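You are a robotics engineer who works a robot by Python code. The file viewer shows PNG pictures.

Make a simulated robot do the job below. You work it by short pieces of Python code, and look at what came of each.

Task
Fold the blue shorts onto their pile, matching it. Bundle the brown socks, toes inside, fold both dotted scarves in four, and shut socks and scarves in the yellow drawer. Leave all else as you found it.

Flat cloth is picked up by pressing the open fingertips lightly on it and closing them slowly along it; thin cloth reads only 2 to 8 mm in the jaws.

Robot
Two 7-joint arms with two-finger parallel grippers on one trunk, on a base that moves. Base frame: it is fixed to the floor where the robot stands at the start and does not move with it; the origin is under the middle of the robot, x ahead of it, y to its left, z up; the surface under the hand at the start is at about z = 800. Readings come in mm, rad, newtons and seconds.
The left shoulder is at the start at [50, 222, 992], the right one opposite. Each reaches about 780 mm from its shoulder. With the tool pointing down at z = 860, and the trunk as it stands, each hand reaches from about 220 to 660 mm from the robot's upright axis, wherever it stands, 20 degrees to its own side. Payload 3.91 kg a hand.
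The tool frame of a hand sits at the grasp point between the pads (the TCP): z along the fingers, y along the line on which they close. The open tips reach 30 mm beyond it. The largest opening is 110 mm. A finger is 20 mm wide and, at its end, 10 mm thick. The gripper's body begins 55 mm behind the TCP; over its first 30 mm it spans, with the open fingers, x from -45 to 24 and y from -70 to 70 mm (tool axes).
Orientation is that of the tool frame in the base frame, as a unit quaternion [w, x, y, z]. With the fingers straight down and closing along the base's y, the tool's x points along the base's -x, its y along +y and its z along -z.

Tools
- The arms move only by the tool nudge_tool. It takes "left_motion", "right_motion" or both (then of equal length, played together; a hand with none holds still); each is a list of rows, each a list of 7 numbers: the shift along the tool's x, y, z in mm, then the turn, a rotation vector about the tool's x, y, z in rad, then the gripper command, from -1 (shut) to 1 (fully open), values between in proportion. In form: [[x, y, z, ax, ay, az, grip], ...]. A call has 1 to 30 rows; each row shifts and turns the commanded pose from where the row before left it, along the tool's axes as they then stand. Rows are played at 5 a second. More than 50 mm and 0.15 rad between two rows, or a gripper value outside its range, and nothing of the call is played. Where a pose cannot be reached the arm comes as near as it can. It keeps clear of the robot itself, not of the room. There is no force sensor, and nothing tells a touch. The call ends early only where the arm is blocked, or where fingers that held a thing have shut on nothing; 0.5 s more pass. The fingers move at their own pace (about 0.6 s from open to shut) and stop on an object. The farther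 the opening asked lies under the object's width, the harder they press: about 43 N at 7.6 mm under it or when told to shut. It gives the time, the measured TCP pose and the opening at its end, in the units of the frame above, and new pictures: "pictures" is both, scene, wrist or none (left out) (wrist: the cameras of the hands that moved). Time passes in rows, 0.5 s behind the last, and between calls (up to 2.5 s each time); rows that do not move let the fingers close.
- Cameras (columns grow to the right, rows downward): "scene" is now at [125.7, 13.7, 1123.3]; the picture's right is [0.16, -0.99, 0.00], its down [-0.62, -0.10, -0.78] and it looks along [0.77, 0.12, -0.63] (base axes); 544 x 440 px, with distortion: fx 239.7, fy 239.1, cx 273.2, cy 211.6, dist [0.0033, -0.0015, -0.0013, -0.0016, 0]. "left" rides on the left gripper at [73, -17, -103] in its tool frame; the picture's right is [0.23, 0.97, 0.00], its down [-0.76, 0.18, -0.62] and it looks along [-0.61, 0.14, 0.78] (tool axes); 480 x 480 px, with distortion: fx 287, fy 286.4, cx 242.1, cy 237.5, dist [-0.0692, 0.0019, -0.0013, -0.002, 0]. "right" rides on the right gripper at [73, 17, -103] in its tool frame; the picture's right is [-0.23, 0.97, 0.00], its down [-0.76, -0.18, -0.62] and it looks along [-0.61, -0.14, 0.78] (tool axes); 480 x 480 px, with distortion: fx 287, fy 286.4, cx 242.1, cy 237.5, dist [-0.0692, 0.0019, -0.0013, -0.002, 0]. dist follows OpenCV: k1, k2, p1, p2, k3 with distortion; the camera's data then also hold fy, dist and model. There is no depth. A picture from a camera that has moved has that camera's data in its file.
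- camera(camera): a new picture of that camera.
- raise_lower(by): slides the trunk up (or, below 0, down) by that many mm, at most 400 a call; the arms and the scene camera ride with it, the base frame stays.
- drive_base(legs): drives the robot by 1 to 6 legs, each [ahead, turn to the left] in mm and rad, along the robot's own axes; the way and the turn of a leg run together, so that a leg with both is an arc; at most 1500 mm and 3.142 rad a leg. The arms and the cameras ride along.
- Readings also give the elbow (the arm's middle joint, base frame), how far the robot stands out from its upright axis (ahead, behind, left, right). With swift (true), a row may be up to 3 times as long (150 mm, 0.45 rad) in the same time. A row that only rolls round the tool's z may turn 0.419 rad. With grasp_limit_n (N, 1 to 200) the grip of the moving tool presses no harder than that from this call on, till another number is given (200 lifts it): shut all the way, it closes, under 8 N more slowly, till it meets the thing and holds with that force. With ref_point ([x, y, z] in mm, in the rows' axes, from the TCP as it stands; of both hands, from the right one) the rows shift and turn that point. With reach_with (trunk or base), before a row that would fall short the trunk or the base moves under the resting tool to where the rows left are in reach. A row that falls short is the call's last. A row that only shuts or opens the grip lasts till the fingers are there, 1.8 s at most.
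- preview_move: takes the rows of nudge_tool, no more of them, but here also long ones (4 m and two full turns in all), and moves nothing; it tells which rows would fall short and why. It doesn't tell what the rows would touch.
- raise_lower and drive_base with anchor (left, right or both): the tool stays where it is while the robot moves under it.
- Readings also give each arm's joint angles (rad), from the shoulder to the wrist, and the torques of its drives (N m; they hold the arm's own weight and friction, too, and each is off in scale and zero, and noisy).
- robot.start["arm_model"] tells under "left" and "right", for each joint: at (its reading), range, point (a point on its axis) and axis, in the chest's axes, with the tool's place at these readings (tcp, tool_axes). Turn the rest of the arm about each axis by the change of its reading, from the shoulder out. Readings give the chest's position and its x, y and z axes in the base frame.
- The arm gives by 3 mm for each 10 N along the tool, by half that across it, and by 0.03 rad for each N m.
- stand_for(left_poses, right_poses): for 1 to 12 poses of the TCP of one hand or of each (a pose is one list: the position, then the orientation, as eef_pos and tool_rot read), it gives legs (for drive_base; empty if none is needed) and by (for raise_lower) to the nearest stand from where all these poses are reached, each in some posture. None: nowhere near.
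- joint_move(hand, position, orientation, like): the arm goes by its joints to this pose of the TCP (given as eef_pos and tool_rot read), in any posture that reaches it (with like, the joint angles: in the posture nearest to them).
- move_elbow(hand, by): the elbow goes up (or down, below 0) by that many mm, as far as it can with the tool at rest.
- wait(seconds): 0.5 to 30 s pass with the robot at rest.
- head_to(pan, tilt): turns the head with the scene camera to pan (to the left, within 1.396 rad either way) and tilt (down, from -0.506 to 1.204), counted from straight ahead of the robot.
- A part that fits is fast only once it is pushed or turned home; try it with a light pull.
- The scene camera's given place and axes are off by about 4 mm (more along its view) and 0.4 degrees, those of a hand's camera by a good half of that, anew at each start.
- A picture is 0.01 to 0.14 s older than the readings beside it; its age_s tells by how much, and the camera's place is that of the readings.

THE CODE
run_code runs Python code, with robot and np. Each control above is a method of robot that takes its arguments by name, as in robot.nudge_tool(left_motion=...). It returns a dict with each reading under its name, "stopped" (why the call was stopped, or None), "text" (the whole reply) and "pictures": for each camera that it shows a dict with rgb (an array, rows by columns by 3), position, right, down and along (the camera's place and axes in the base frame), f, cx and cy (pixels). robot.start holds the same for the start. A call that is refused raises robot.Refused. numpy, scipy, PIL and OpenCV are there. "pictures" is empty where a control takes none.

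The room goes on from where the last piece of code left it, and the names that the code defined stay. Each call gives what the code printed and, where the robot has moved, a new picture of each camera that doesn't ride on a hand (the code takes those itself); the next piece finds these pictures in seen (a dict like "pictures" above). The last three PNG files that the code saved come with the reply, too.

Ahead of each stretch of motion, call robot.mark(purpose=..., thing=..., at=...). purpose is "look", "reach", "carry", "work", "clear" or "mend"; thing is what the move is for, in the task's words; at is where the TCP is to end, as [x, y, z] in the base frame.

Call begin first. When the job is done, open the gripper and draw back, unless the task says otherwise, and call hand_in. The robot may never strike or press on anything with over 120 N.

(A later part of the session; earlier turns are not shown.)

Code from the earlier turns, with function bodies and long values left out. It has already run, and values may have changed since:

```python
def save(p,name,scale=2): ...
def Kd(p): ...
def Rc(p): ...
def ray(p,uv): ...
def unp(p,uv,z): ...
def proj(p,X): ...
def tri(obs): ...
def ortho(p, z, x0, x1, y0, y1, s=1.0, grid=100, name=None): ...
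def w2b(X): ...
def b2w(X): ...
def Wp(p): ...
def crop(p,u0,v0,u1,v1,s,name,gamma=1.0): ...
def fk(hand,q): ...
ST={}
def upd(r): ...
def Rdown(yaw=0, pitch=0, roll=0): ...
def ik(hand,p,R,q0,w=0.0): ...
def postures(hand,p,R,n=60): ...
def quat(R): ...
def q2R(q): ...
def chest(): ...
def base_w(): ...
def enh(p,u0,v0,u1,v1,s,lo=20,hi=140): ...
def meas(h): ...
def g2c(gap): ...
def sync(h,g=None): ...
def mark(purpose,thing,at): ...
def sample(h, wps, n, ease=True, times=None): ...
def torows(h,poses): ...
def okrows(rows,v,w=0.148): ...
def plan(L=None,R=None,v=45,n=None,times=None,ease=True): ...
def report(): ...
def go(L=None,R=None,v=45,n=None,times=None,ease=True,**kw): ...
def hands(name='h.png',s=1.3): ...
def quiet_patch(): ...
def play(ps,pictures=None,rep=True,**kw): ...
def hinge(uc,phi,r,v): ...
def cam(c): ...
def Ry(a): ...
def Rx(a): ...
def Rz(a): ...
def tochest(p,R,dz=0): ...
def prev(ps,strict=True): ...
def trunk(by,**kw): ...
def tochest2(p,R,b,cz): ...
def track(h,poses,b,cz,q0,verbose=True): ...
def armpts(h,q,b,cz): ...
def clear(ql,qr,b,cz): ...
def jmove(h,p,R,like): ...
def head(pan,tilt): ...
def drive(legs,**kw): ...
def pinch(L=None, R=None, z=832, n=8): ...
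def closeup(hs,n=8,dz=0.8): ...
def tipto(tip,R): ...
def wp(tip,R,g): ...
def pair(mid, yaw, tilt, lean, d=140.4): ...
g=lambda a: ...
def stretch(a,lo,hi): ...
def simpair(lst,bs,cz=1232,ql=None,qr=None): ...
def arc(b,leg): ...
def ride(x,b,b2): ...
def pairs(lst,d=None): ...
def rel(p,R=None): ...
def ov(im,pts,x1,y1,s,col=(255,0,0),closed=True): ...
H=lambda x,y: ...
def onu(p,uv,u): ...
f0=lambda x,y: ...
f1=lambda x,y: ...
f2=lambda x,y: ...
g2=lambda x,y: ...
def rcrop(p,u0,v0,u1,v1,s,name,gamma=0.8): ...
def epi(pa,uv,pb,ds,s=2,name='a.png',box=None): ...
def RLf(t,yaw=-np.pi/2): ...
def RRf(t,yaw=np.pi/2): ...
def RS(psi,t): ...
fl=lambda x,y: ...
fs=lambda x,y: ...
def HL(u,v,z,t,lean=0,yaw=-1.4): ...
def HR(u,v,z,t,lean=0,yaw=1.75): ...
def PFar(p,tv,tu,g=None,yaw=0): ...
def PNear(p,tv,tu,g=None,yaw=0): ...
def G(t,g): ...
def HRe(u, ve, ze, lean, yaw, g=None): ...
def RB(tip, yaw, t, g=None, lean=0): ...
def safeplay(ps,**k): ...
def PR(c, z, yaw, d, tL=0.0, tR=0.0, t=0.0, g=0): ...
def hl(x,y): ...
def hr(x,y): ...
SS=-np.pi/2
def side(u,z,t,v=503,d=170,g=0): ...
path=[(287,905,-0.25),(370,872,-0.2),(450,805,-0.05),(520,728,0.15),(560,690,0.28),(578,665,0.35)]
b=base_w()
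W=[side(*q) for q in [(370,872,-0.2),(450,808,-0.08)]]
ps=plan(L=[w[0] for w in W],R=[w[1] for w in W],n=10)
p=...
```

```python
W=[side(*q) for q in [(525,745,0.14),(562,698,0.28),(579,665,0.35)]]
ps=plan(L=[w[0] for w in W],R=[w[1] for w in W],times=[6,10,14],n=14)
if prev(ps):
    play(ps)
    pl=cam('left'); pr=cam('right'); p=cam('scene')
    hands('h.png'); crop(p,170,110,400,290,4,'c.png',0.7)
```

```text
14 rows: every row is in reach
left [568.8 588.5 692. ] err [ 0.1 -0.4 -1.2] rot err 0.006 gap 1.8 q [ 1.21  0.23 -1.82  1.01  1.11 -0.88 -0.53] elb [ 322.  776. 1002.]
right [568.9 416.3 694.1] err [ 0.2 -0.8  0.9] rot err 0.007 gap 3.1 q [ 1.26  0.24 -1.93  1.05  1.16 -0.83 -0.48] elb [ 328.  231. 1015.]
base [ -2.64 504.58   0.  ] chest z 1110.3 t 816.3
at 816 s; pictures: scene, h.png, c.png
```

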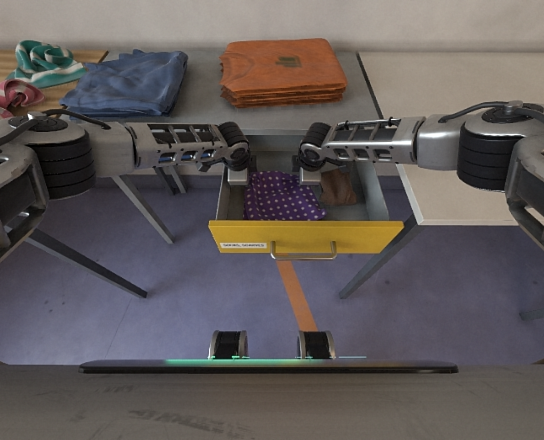

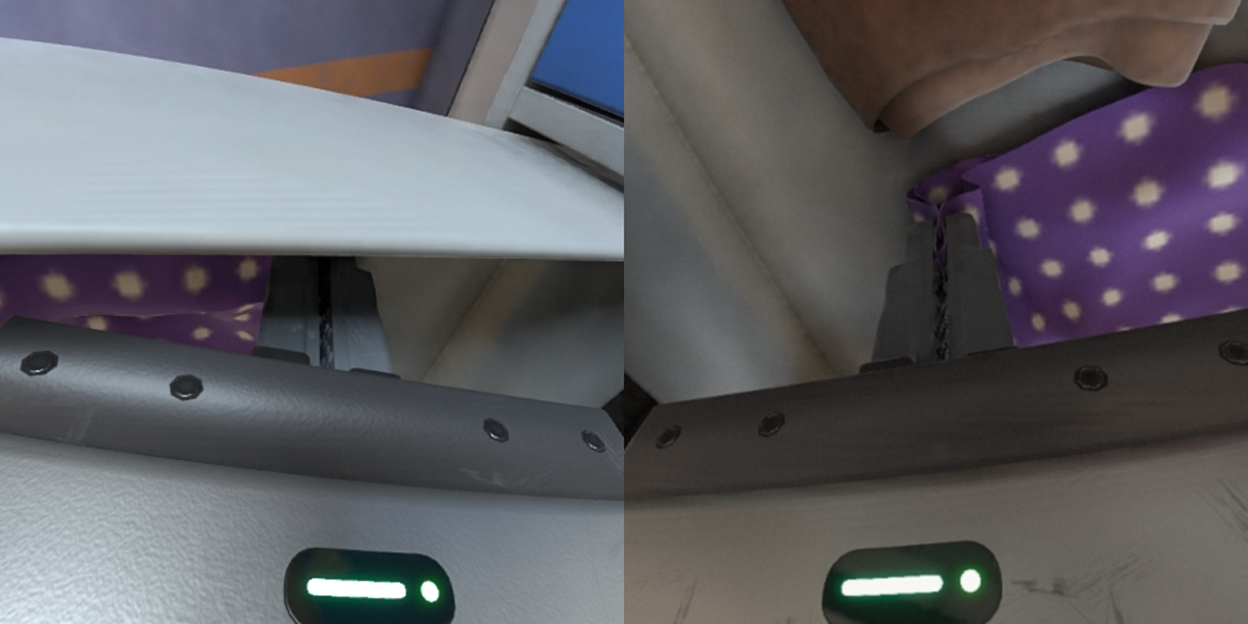

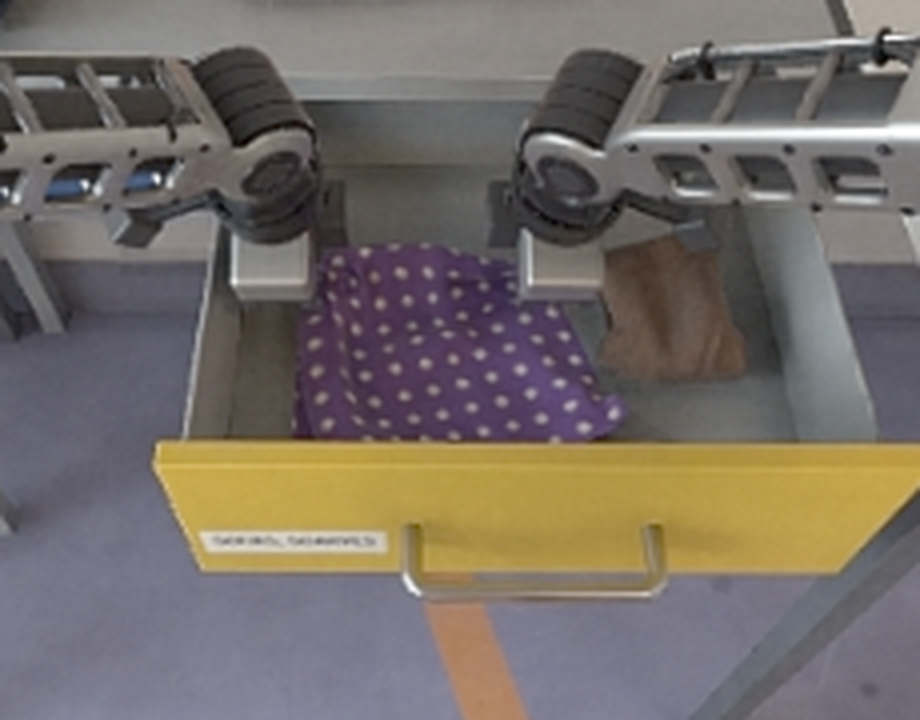

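```python
mark('clear','purple dotted scarf',[500,503,890])
W=[side(580,666,0.35,g=30),side(563,715,0.32,g=34),side(500,860,0.12,d=230,g=46)]
ps=plan(L=[w[0] for w in W],R=[w[1] for w in W],times=[3,7,14],n=14)
if prev(ps):
    play(ps)
    pl=cam('left'); pr=cam('right'); p=cam('scene')
    hands('h.png'); crop(p,170,110,400,290,4,'c.png',0.7)
    oa=ortho(pl,660,350,720,250,660,2,50,'a.png')
```

```text
14 rows: every row is in reach
left [496.8 618.2 889.5] err [ 0.4 -0.7 -0.3] rot err 0.006 gap 44.4 q [ 1.57  0.54 -1.68  1.59  1.48 -1.37 -0.5 ] elb [ 315.  864. 1109.]
right [496.1 386.3 889.9] err [-0.3 -0.8  0.1] rot err 0.005 gap 44.4 q [ 1.66  0.55 -1.8   1.61  1.54 -1.3  -0.5 ] elb [ 314.  145. 1130.]
base [ -2.64 504.58   0.  ] chest z 1111.2 t 824.6
at 825 s; pictures: scene, h.png, c.png, a.png
```

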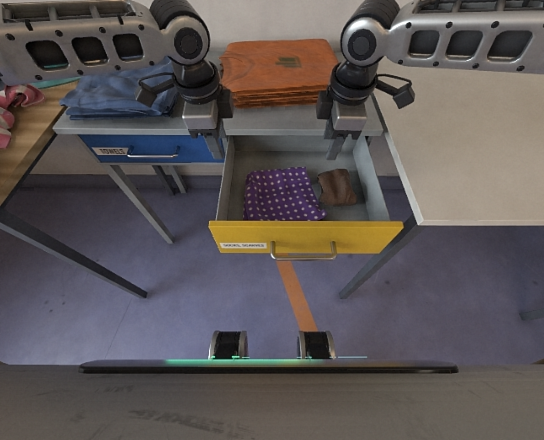

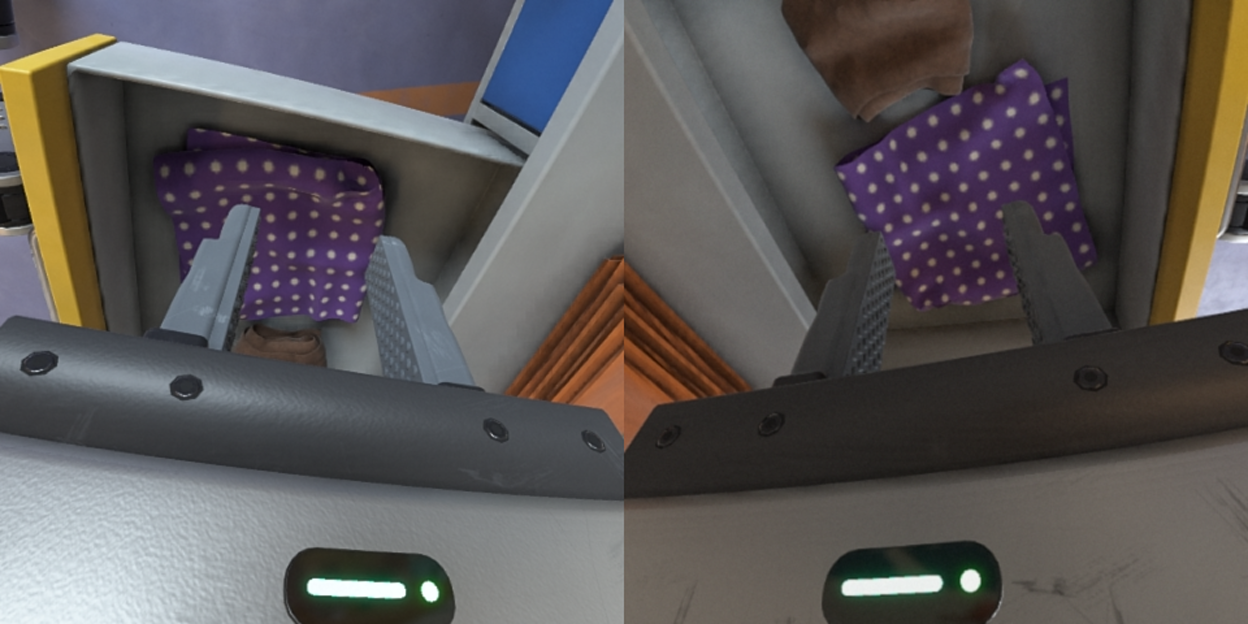

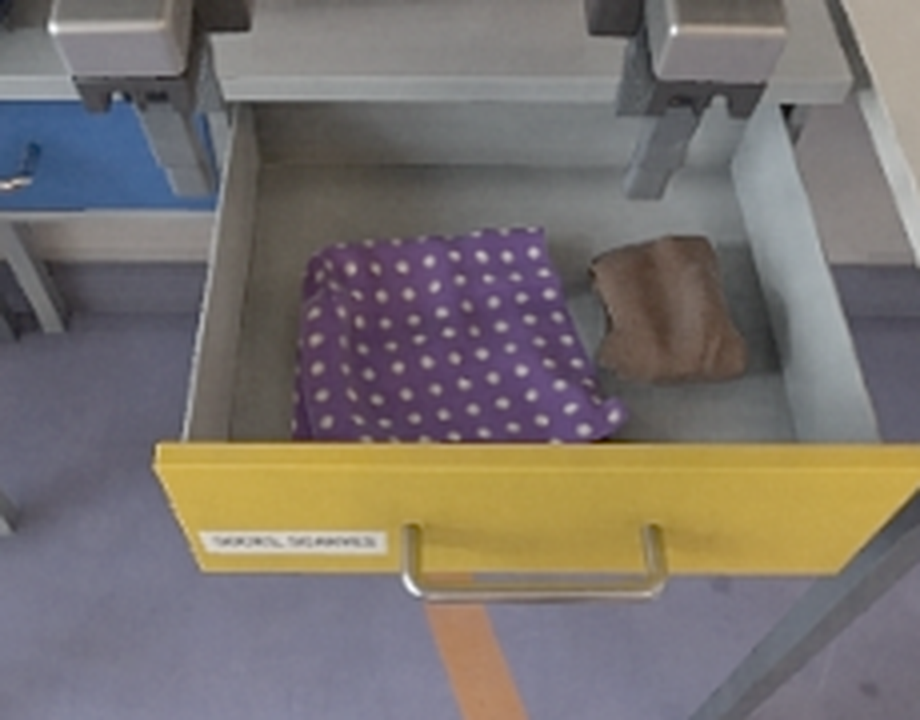

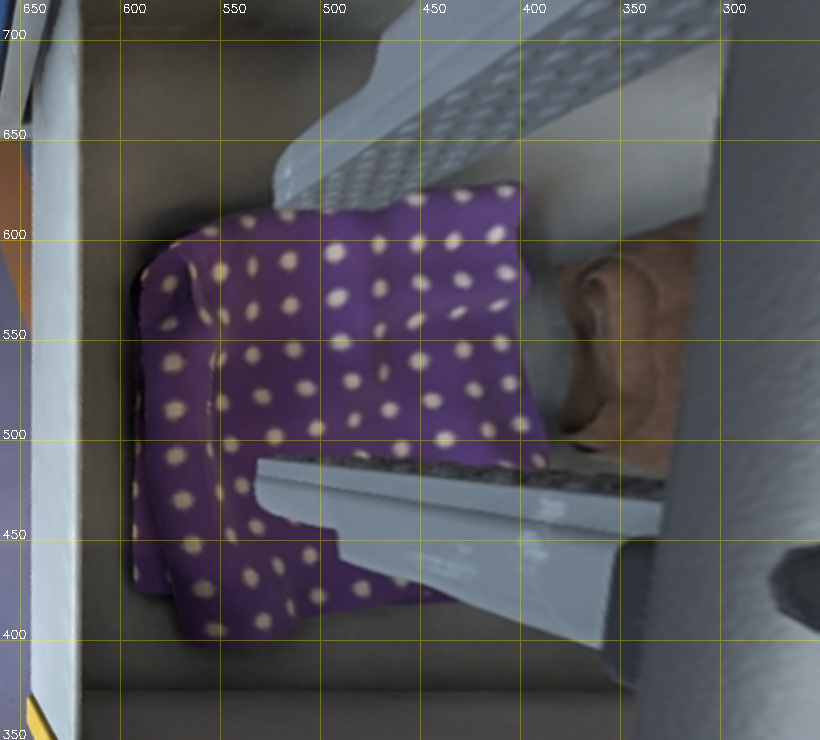

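```python
mark('reach','red dotted scarf',[615,-412,1000])
b=base_w()
W=[PR([b[0]+460,b[1]-20],940,-1.1,215,0.06,0,0,54),PR([b[0]+425,b[1]-120],975,-0.2,175,0.1,0,0,54)]
ps=plan(L=[w[0] for w in W],R=[w[1] for w in W],n=14)
legs=[[0,-1.55-b[2]],[705,0],[285,1.75]]
bb=b
for l in legs:
    bb=arc(bb,l); print(np.round(bb,2))
print(prev(ps))
```

```text
[ -2.64 504.58  -1.55]
[  12.02 -200.27   -1.55]
[ 207.19 -356.49    0.2 ]
14 rows: every row is in reach
True
at 825 s; pictures: scene
```

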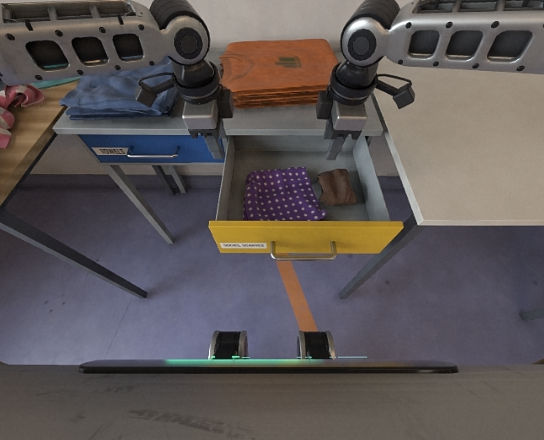

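```python
play(ps,rep=False)
b=base_w()
drive([[0,-1.555-b[2]],[735,0]]); print(ST['stopped'])
b=base_w()
dth=0.2-b[2]; Rr=(165-b[0])/(np.sin(0.2)-np.sin(b[2])); leg=[Rr*dth,dth]; print(leg,arc(b,leg))
e=arc(b,leg)
if e[1]>-372 and np.hypot(e[0]-300,e[1]+662)>322:
    drive([leg]); print(ST['stopped'])
    pl=cam('left'); pr=cam('right'); p=cam('scene')
    hands('h.png')
    oa=ortho(pl,804,470,760,-660,-340,2.6,20,'a.png')
```

```text
left [ -86.7 -559.5 1004.3] err [0. 0. 0.] rot err 0.000 gap 53.5 q [ 1.86 -0.05 -1.56  1.65  1.77 -1.54  1.5 ] elb [ 205. -553. 1195.]
right [-119.1 -732.4 1004.8] err [0. 0. 0.] rot err 0.000 gap 54.2 q [ 1.8   0.51 -1.65  1.41  1.76 -1.65 -2.04] elb [-333. -541. 1170.]
base [  10.14 -223.2    -1.56] chest z 1109.3 t 835.5
None
[np.float64(227.01620471659086), np.float64(1.7570000000000001)] [np.float64(165.0), np.float64(-348.0510578445525), np.float64(0.19999999999999996)]
['cut short: leg 1'] None
left [ 515.9 -378.3 1004.5] err [0. 0. 0.] rot err 0.000 gap 53.5 q [ 1.86 -0.05 -1.56  1.65  1.76 -1.54  1.5 ] elb [ 455.  -93. 1195.]
right [ 691.6 -377.7 1005.6] err [0. 0. 0.] rot err 0.000 gap 54.2 q [ 1.8   0.51 -1.64  1.41  1.76 -1.65 -2.04] elb [ 545. -624. 1170.]
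base [ 167.13 -345.35    0.21] chest z 1109.3 t 840.2
None
at 840 s; pictures: scene, h.png, a.png
```

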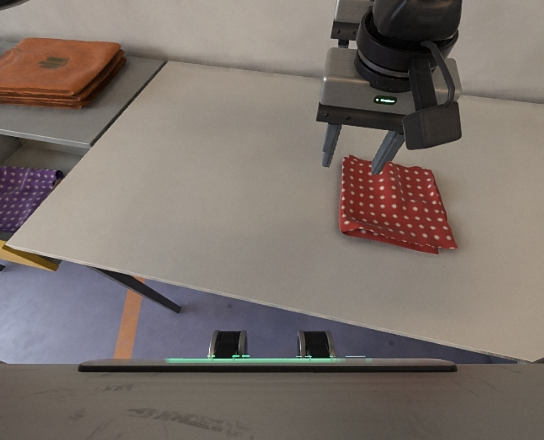

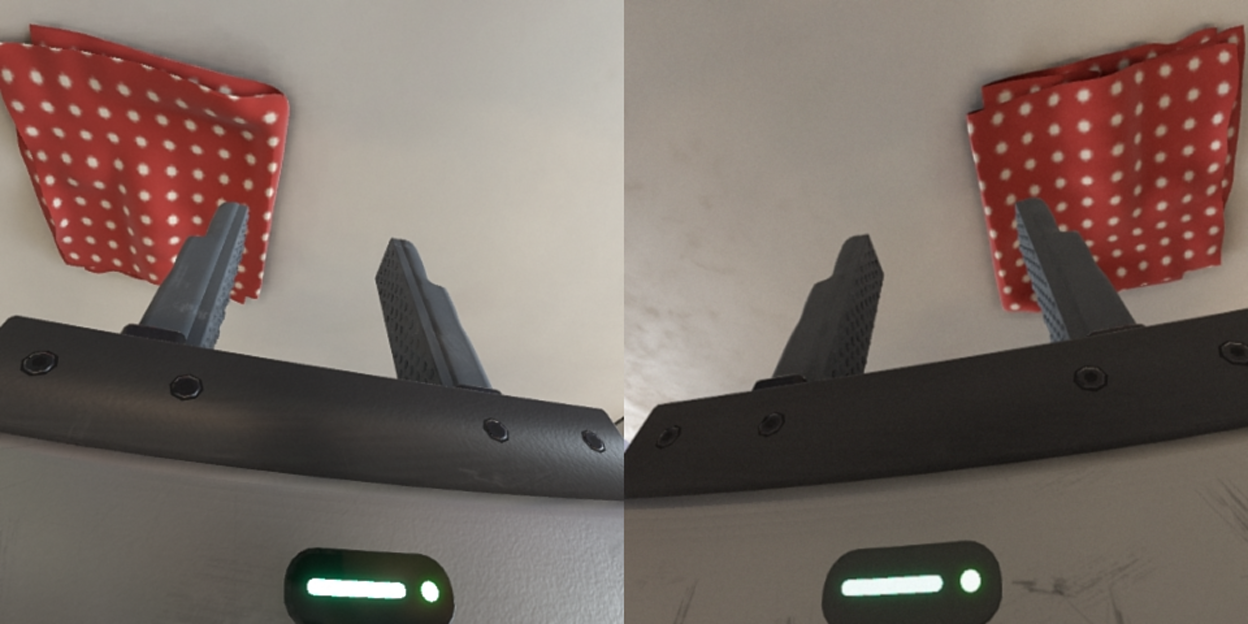

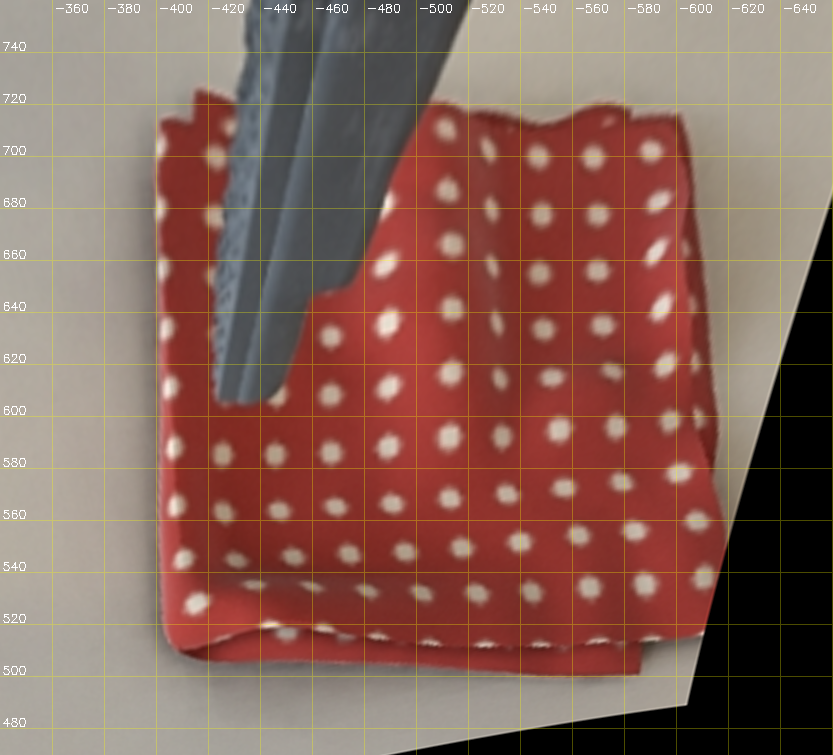

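```python
mark('reach','red dotted scarf',[614,-423,830])
def RP(v,z,g,tl=0.08):
    return RB([533,v-1.5,z+10*np.sin(tl)],0.0,tl,g),G(PFar([695,v,z],0,0.0,None,0.0),g)
W=[RP(-421,850,57),RP(-421,799.3,57)]
ps=plan(L=[w[0] for w in W],R=[w[1] for w in W],times=[7,12],n=12)
b=base_w()
track('left',[RP(-446,800,0)[0][:2]],b,1110,np.array(ST['left_joint angles']))
if prev(ps):
    play(ps)
    hands('h.png')
```

```text
left [ 531. -448.  831.] [ 1.54 -0.33 -1.86  1.33  1.53 -1.29  1.48] m 0.07 e 0.0 0.00 elb [ 463. -174. 1097.] wr [ 515. -448. 1020.]
12 rows: every row is in reach
left [ 530.5 -422.4  832.3] err [-0.1  0.1  2.3] rot err 0.007 gap 56.3 q [ 1.56 -0.24 -1.85  1.43  1.52 -1.28  1.48] elb [ 466. -148. 1099.]
right [ 695.6 -420.9  833. ] err [0.6 0.1 3.7] rot err 0.008 gap 57.4 q [ 1.51  0.62 -1.76  1.47  1.54 -1.34 -2.08] elb [ 541. -655. 1089.]
base [ 167.23 -345.33    0.21] chest z 1108.7 t 843.1
at 843 s; pictures: scene, h.png
```

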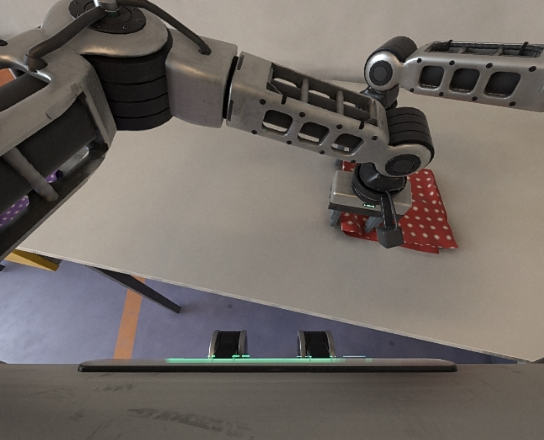

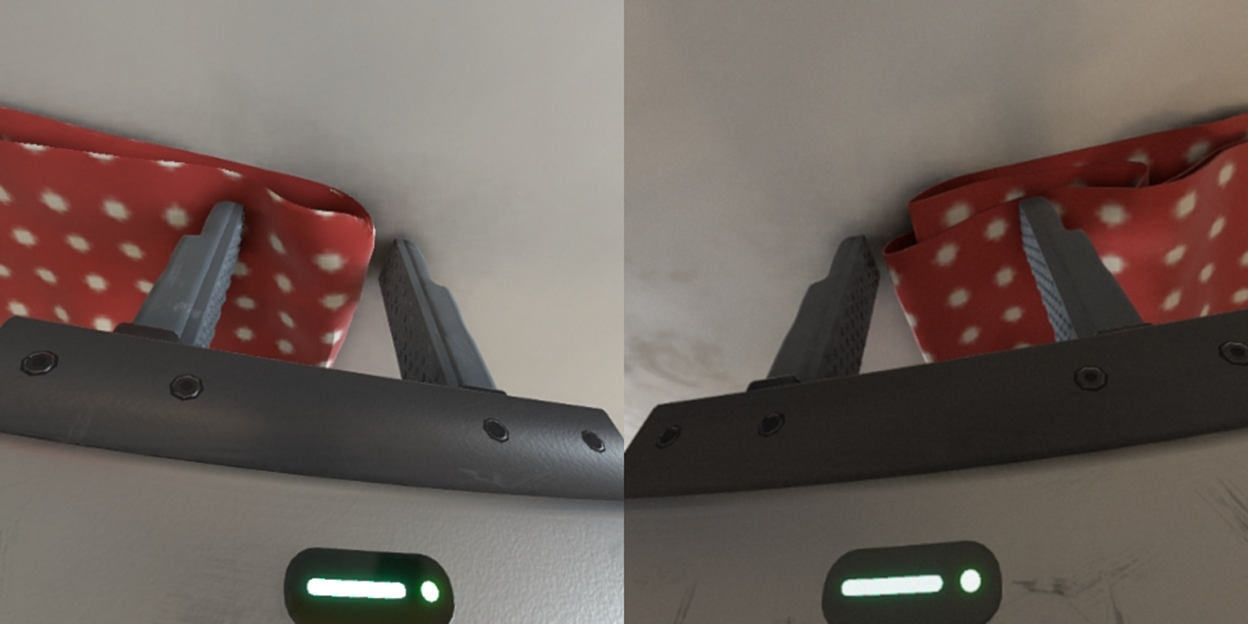

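```python
W=[RP(-438.5,799.8,14),RP(-443,800.0,0),RP(-443,800.0,0)]
ps=plan(L=[w[0] for w in W],R=[w[1] for w in W],times=[9,10,12],n=12,ease=False)
if prev(ps):
    ok=safeplay(ps)
    pl=cam('left'); pr=cam('right')
    hands('h.png')
    crop(pr,150,90,360,270,5,'a.png',0.55)
    crop(pl,140,90,350,270,5,'b.png',0.55)
```

```text
12 rows: every row is in reach
left [ 531.  -444.2  832.7] err [0.4 0.3 2. ] rot err 0.003 gap 5.9 q [ 1.54 -0.32 -1.84  1.34  1.52 -1.3   1.47] elb [ 464. -171. 1096.]
right [ 695.  -441.3  833.3] err [0.  1.7 3.3] rot err 0.005 gap 4.5 q [ 1.52  0.68 -1.78  1.5   1.55 -1.32 -2.12] elb [ 536. -672. 1093.]
base [ 167.23 -345.33    0.21] chest z 1109.6 t 850.5
at 851 s; pictures: scene, h.png, a.png, b.png
```

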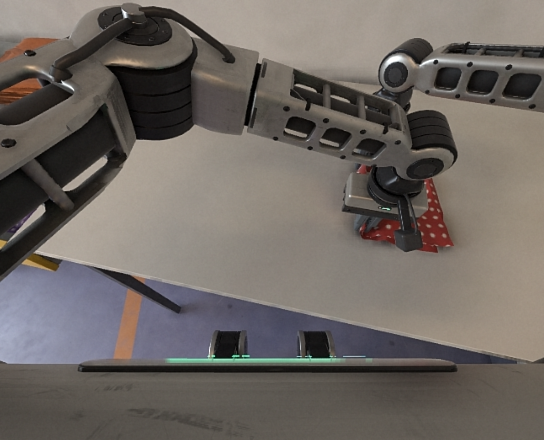

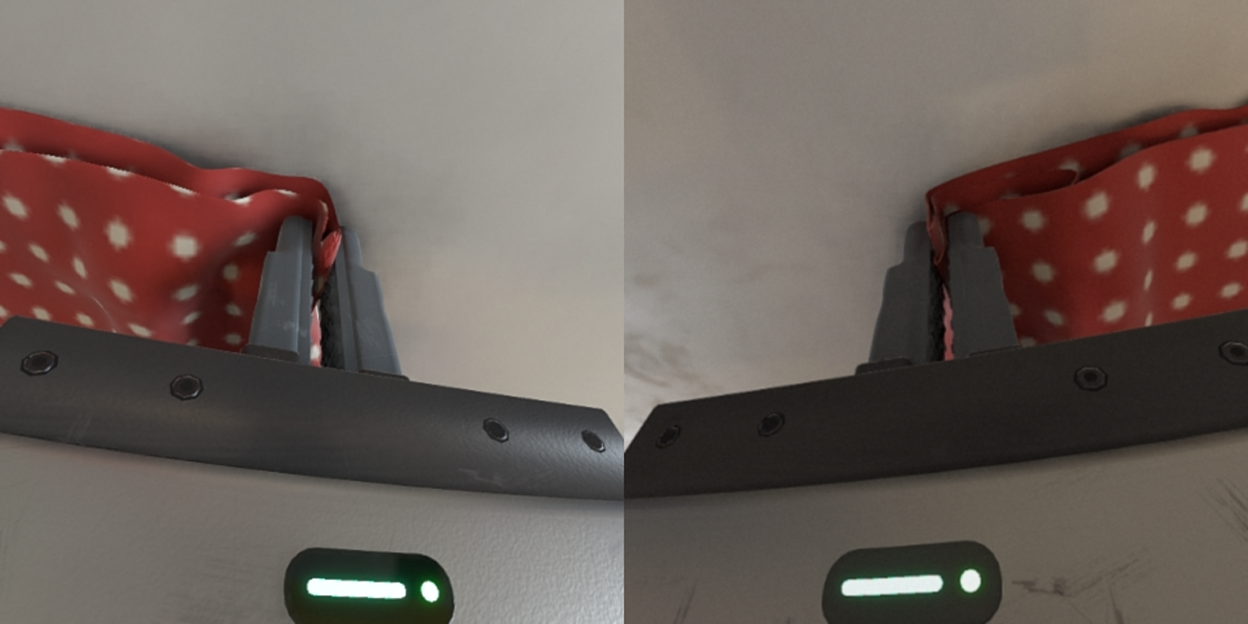

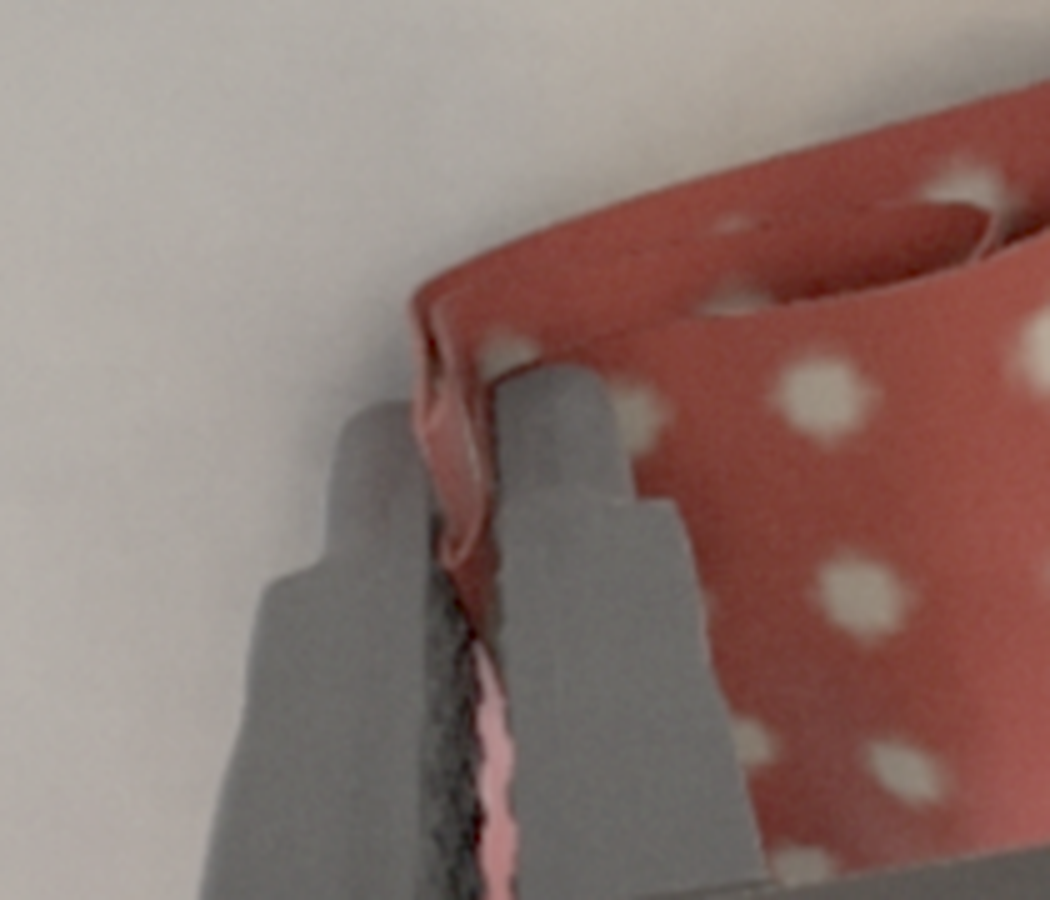

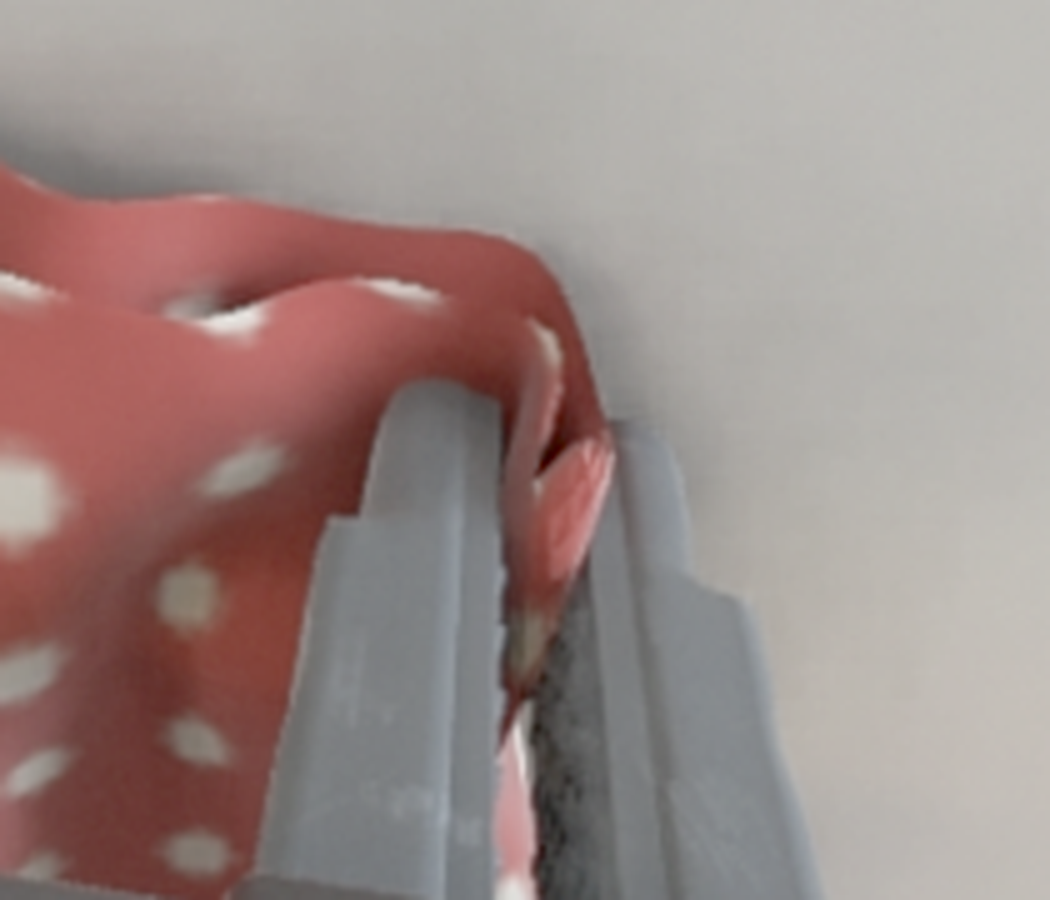

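```python
mark('carry','red dotted scarf',[558,-262,1030])
b=base_w(); cc=np.array(b[:2])+395*np.array([np.cos(b[2]),np.sin(b[2])])
W=[PR([614,-444],880,0.0,162,0.08,0),PR([610,-425],980,-0.05,162,0.07,0),PR([590,-350],1005,-0.6,162,0.05,-0.01),PR(cc,1005,-np.pi/2+b[2],162,0.03,-0.03)]
ps=plan(L=[w[0] for w in W],R=[w[1] for w in W],times=[6,11,17,25],n=25)
if prev(ps):
    play(ps)
    pl=cam('left'); pr=cam('right'); p=cam('scene')
    hands('h.png'); crop(p,170,110,400,290,4,'c.png',0.7)
```

```text
25 rows: every row is in reach
left [ 537.3 -183.8 1034.7] err [ 0.5 -0.2 -0.3] rot err 0.004 gap 2.8 q [ 1.72  0.53 -1.36  1.83  1.78 -1.78 -0.23] elb [ 401.   66. 1152.]
right [ 570.7 -344.  1034.5] err [ 0.1 -0.1 -0.5] rot err 0.005 gap 4.5 q [ 1.97  0.54 -1.66  1.83  1.94 -1.57 -0.28] elb [ 531. -635. 1210.]
base [ 167.23 -345.33    0.21] chest z 1108.6 t 856.0
at 857 s; pictures: scene, h.png, c.png
```

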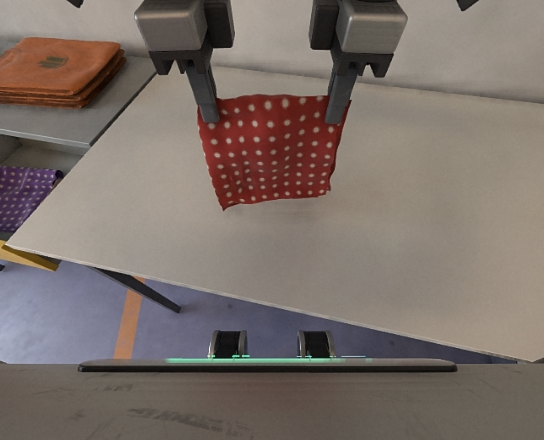

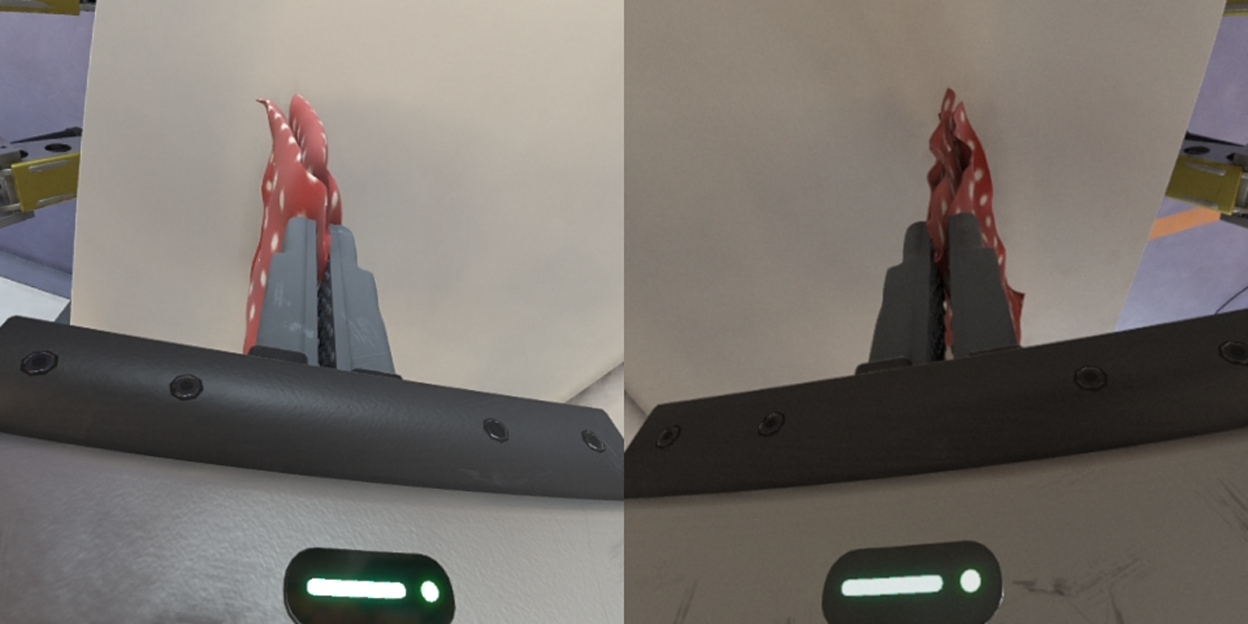

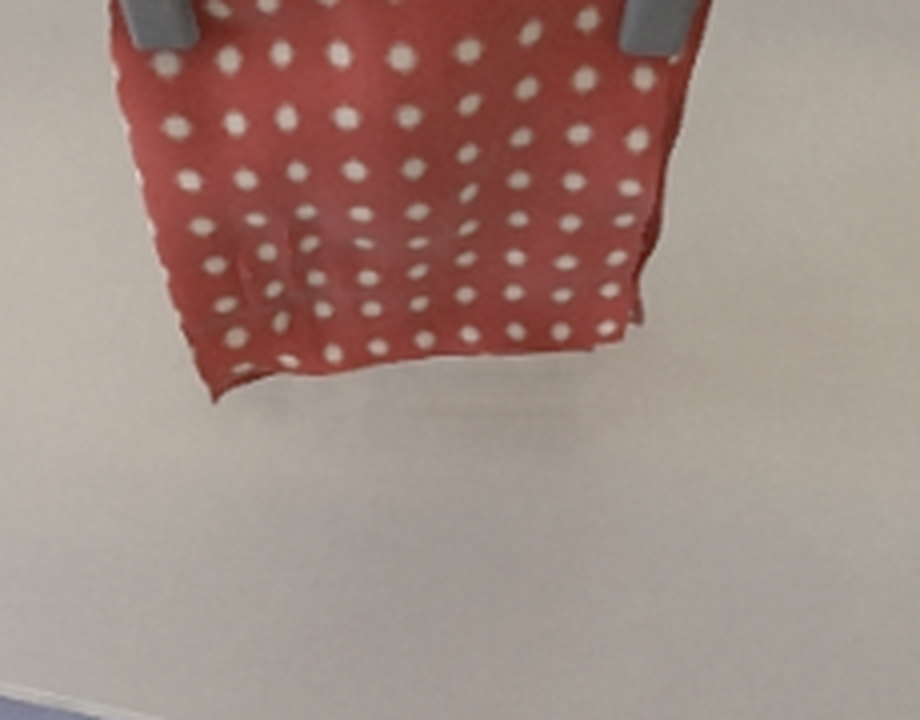

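```python
mark('carry','red dotted scarf',[392,503,1120])
trunk(90)
b=base_w(); legs=[[-226,-1.55-b[2]],[-722,0],[0,1.55]]
bb=b
for l in legs:
    bb=arc(bb,l); print(np.round(bb,2))
drive(legs); print(ST['stopped'])
pl=cam('left'); pr=cam('right'); p=cam('scene')
hands('h.png'); save(p,'s.png',2)
```

```text
left [ 537.3 -183.3 1123.5] err [0. 0. 0.] rot err 0.000 gap 2.8 q [ 1.73  0.53 -1.38  1.83  1.79 -1.77 -0.23] elb [ 399.   68. 1245.]
right [ 571.2 -344.1 1124.1] err [0. 0. 0.] rot err 0.000 gap 4.5 q [ 1.98  0.54 -1.68  1.83  1.94 -1.56 -0.29] elb [ 530. -635. 1303.]
base [ 167.23 -345.33    0.21] chest z 1199.6 t 858.4
[  12.15 -222.22   -1.55]
[ -2.86 499.62  -1.55]
[ -2.86 499.62   0.  ]
['cut short: leg 1'] None
left [ 388.7  578.7 1124.5] err [0. 0. 0.] rot err 0.000 gap 2.8 q [ 1.73  0.53 -1.38  1.83  1.79 -1.77 -0.23] elb [ 308.  852. 1245.]
right [ 388.4  414.5 1124.6] err [0. 0. 0.] rot err 0.000 gap 4.2 q [ 1.98  0.54 -1.67  1.83  1.94 -1.56 -0.29] elb [ 287.  139. 1303.]
base [ -7.99 494.8   -0.  ] chest z 1199.6 t 870.3
None
at 870 s; pictures: scene, h.png, s.png
```

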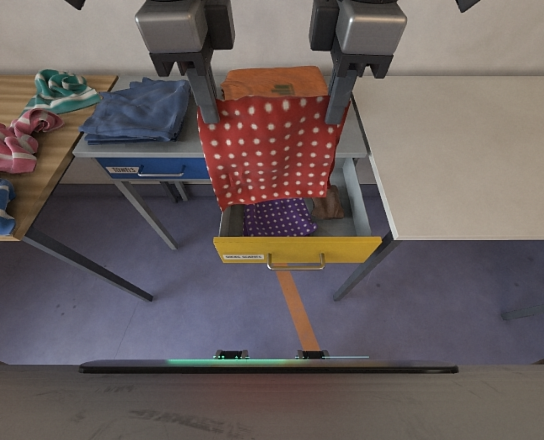

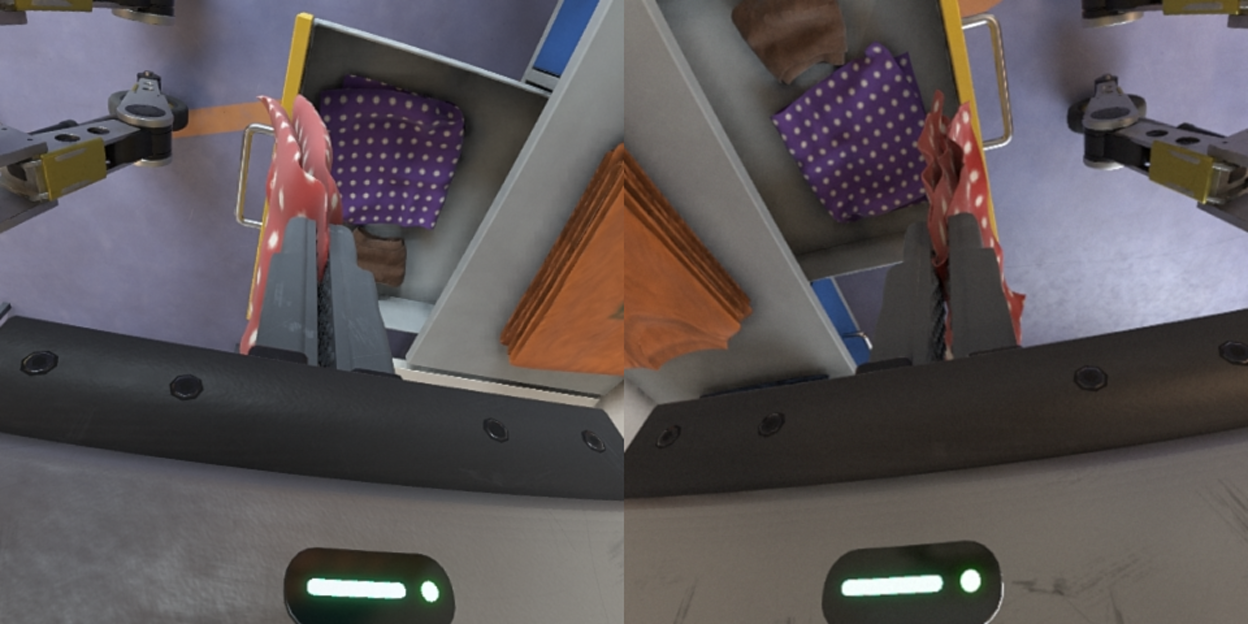

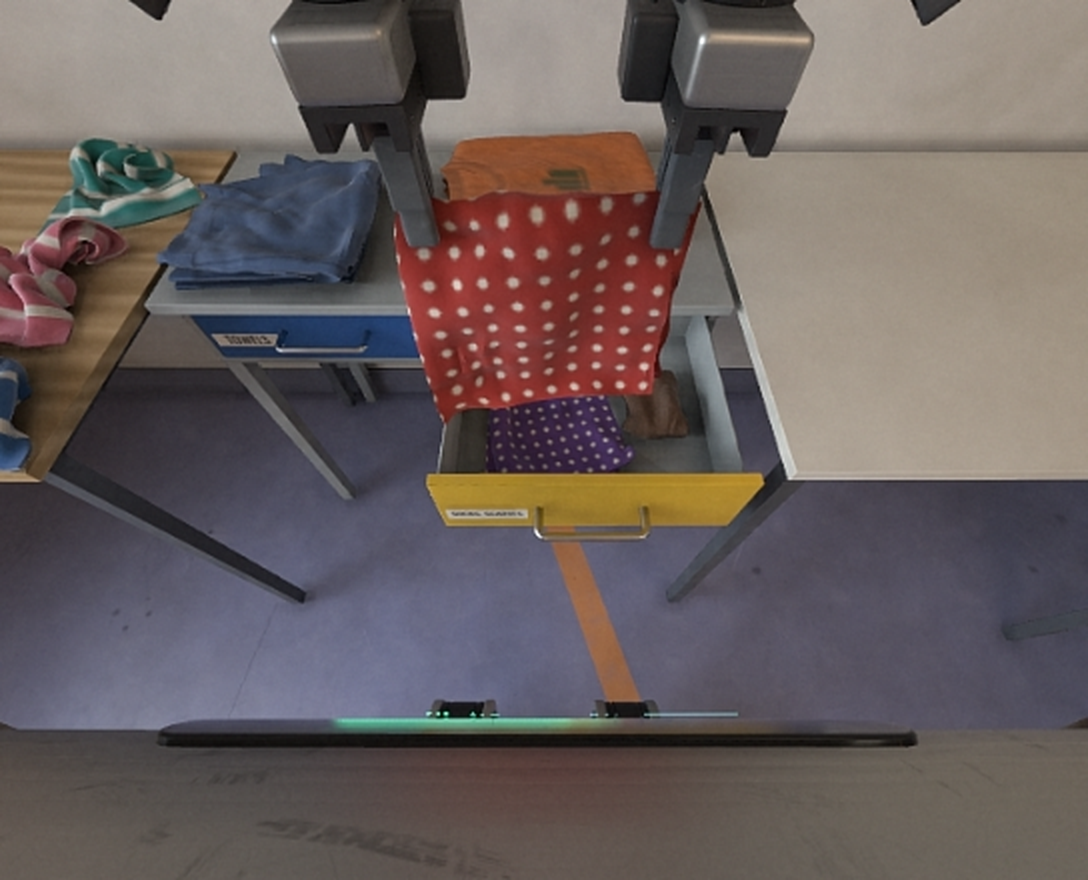

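```python
print('front inner edge',unp(pl,hl(314,17),776),unp(pr,hr(938,0),776))
print('slab edge',unp(pl,hl(600,0),800),unp(pl,hl(409,360),800),unp(pr,hr(658,0),800))
print('left wall top',unp(pl,hl(316,22),755),unp(pl,hl(548,90),755))
print('purple corners',[unp(pl,hl(*q),665).round() for q in [(345,75),(464,108),(432,228)]],[unp(pr,hr(*q),665).round() for q in [(876,43),(908,55),(773,117)]])
mark('carry','red dotted scarf',[560,497,723])
def side(u,z,t,v=497,d=162,g=0): return PR([u,v],z,SS,d,0.03,-0.03,t,g)
W=[side(305,995,-0.2)]
ps=plan(L=[w[0] for w in W],R=[w[1] for w in W],n=7)
print(prev(ps))
```

```text
front inner edge [[369.97 645.15 776.  ]] [[368.75 331.84 776.  ]]
slab edge [[623.9  730.92 800.  ]] [[631.53 227.58 800.  ]] [[619.04 262.2  800.  ]]
left wall top [[372.8  640.92 755.  ]] [[643.41 645.55 755.  ]]
purple corners [array([[423., 590., 665.]]), array([[593., 592., 665.]]), array([[625., 408., 665.]])] [array([[454., 355., 665.]]), array([[419., 378., 665.]]), array([[623., 403., 665.]])]
7 rows: every row is in reach
True
at 870 s; pictures: scene
```

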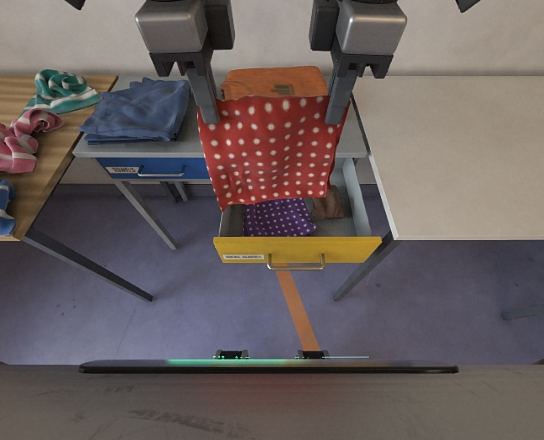

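```python
play(ps,rep=False)
trunk(-90)
W=[side(*q) for q in [(375,872,-0.18),(450,815,-0.05)]]
ps=plan(L=[w[0] for w in W],R=[w[1] for w in W],n=9)
if prev(ps):
    play(ps)
    pl=cam('left'); pr=cam('right'); p=cam('scene')
    hands('h.png'); crop(p,170,110,400,290,4,'c.png',0.7)
```

```text
left [311.  578.7 934.9] err [0. 0. 0.] rot err 0.000 gap 2.8 q [ 1.52  0.59 -1.48  2.07  1.77 -1.63 -0.08] elb [ 302.  869. 1100.]
right [311.  414.9 934.6] err [0. 0. 0.] rot err 0.000 gap 4.2 q [ 1.8   0.57 -1.78  2.07  1.9  -1.41 -0.14] elb [ 296.  129. 1165.]
base [ -7.99 494.8   -0.  ] chest z 1109.7 t 873.8
9 rows: every row is in reach
left [451.9 579.  844.9] err [ 0.4  0.1 -0. ] rot err 0.006 gap 2.8 q [ 1.4   0.46 -1.58  1.55  1.47 -1.49 -0.47] elb [ 317.  832. 1061.]
right [451.2 415.7 844. ] err [-0.3  0.6 -0.9] rot err 0.005 gap 4.2 q [ 1.6   0.42 -1.87  1.55  1.68 -1.29 -0.48] elb [ 321.  170. 1112.]
base [ -7.99 494.8   -0.  ] chest z 1109.2 t 876.3
at 877 s; pictures: scene, h.png, c.png
```

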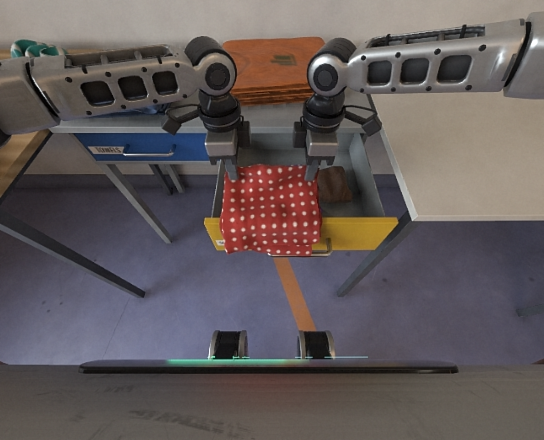

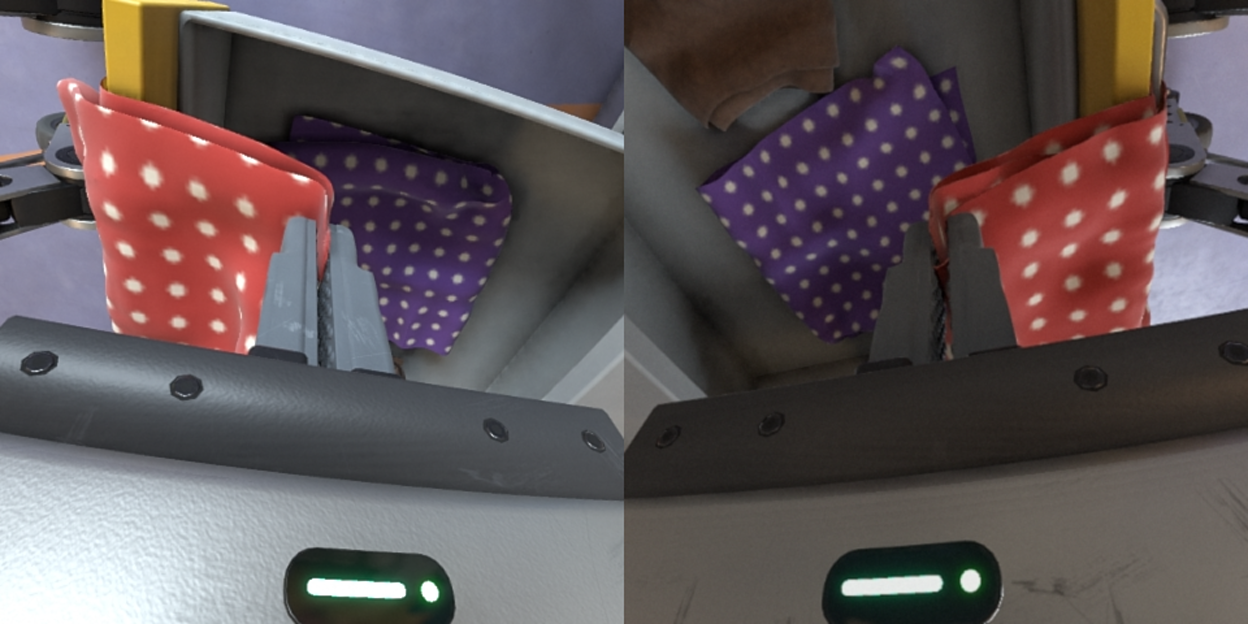

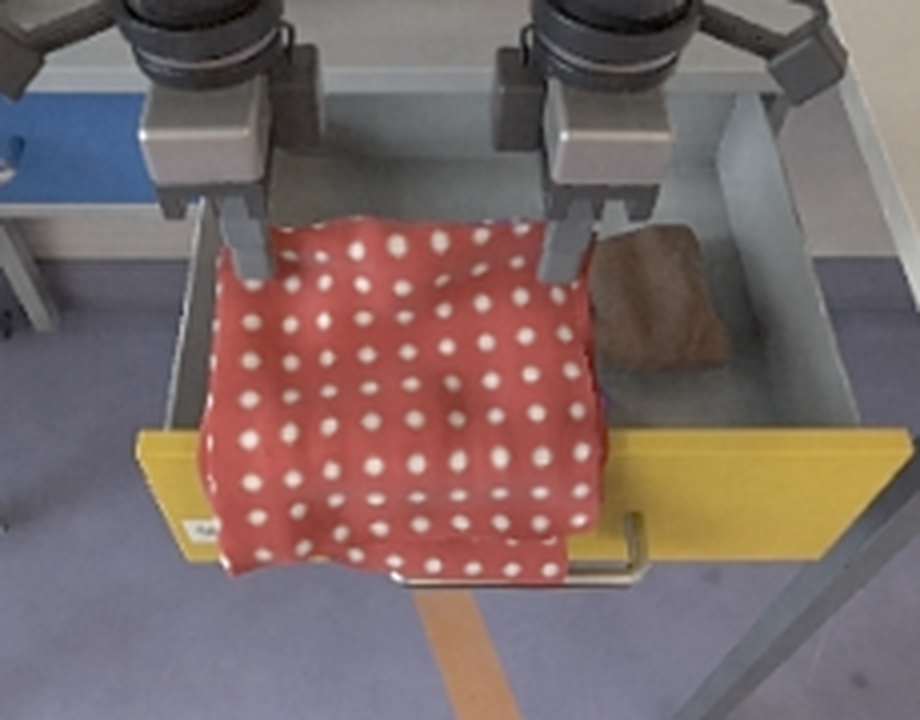

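```python
W=[side(*q) for q in [(525,765,0.16),(562,722,0.33),(580,690,0.41)]]
ps=plan(L=[w[0] for w in W],R=[w[1] for w in W],times=[6,10,14],n=14)
if prev(ps):
    play(ps)
    pl=cam('left'); pr=cam('right'); p=cam('scene')
    hands('h.png'); crop(p,170,110,400,290,4,'c.png',0.7)
```

```text
14 rows: every row is in reach
left [568.  579.6 717.3] err [-0.1  0.7 -0.2] rot err 0.006 gap 2.8 q [ 1.21  0.29 -1.74  1.13  0.97 -0.95 -0.47] elb [ 316.  784. 1003.]
right [567.2 415.6 716.6] err [-0.8  0.5 -0.9] rot err 0.006 gap 4.2 q [ 1.36  0.23 -2.03  1.11  1.18 -0.8  -0.39] elb [ 327.  225. 1039.]
base [ -7.99 494.8   -0.  ] chest z 1109.1 t 879.9
at 880 s; pictures: scene, h.png, c.png
```

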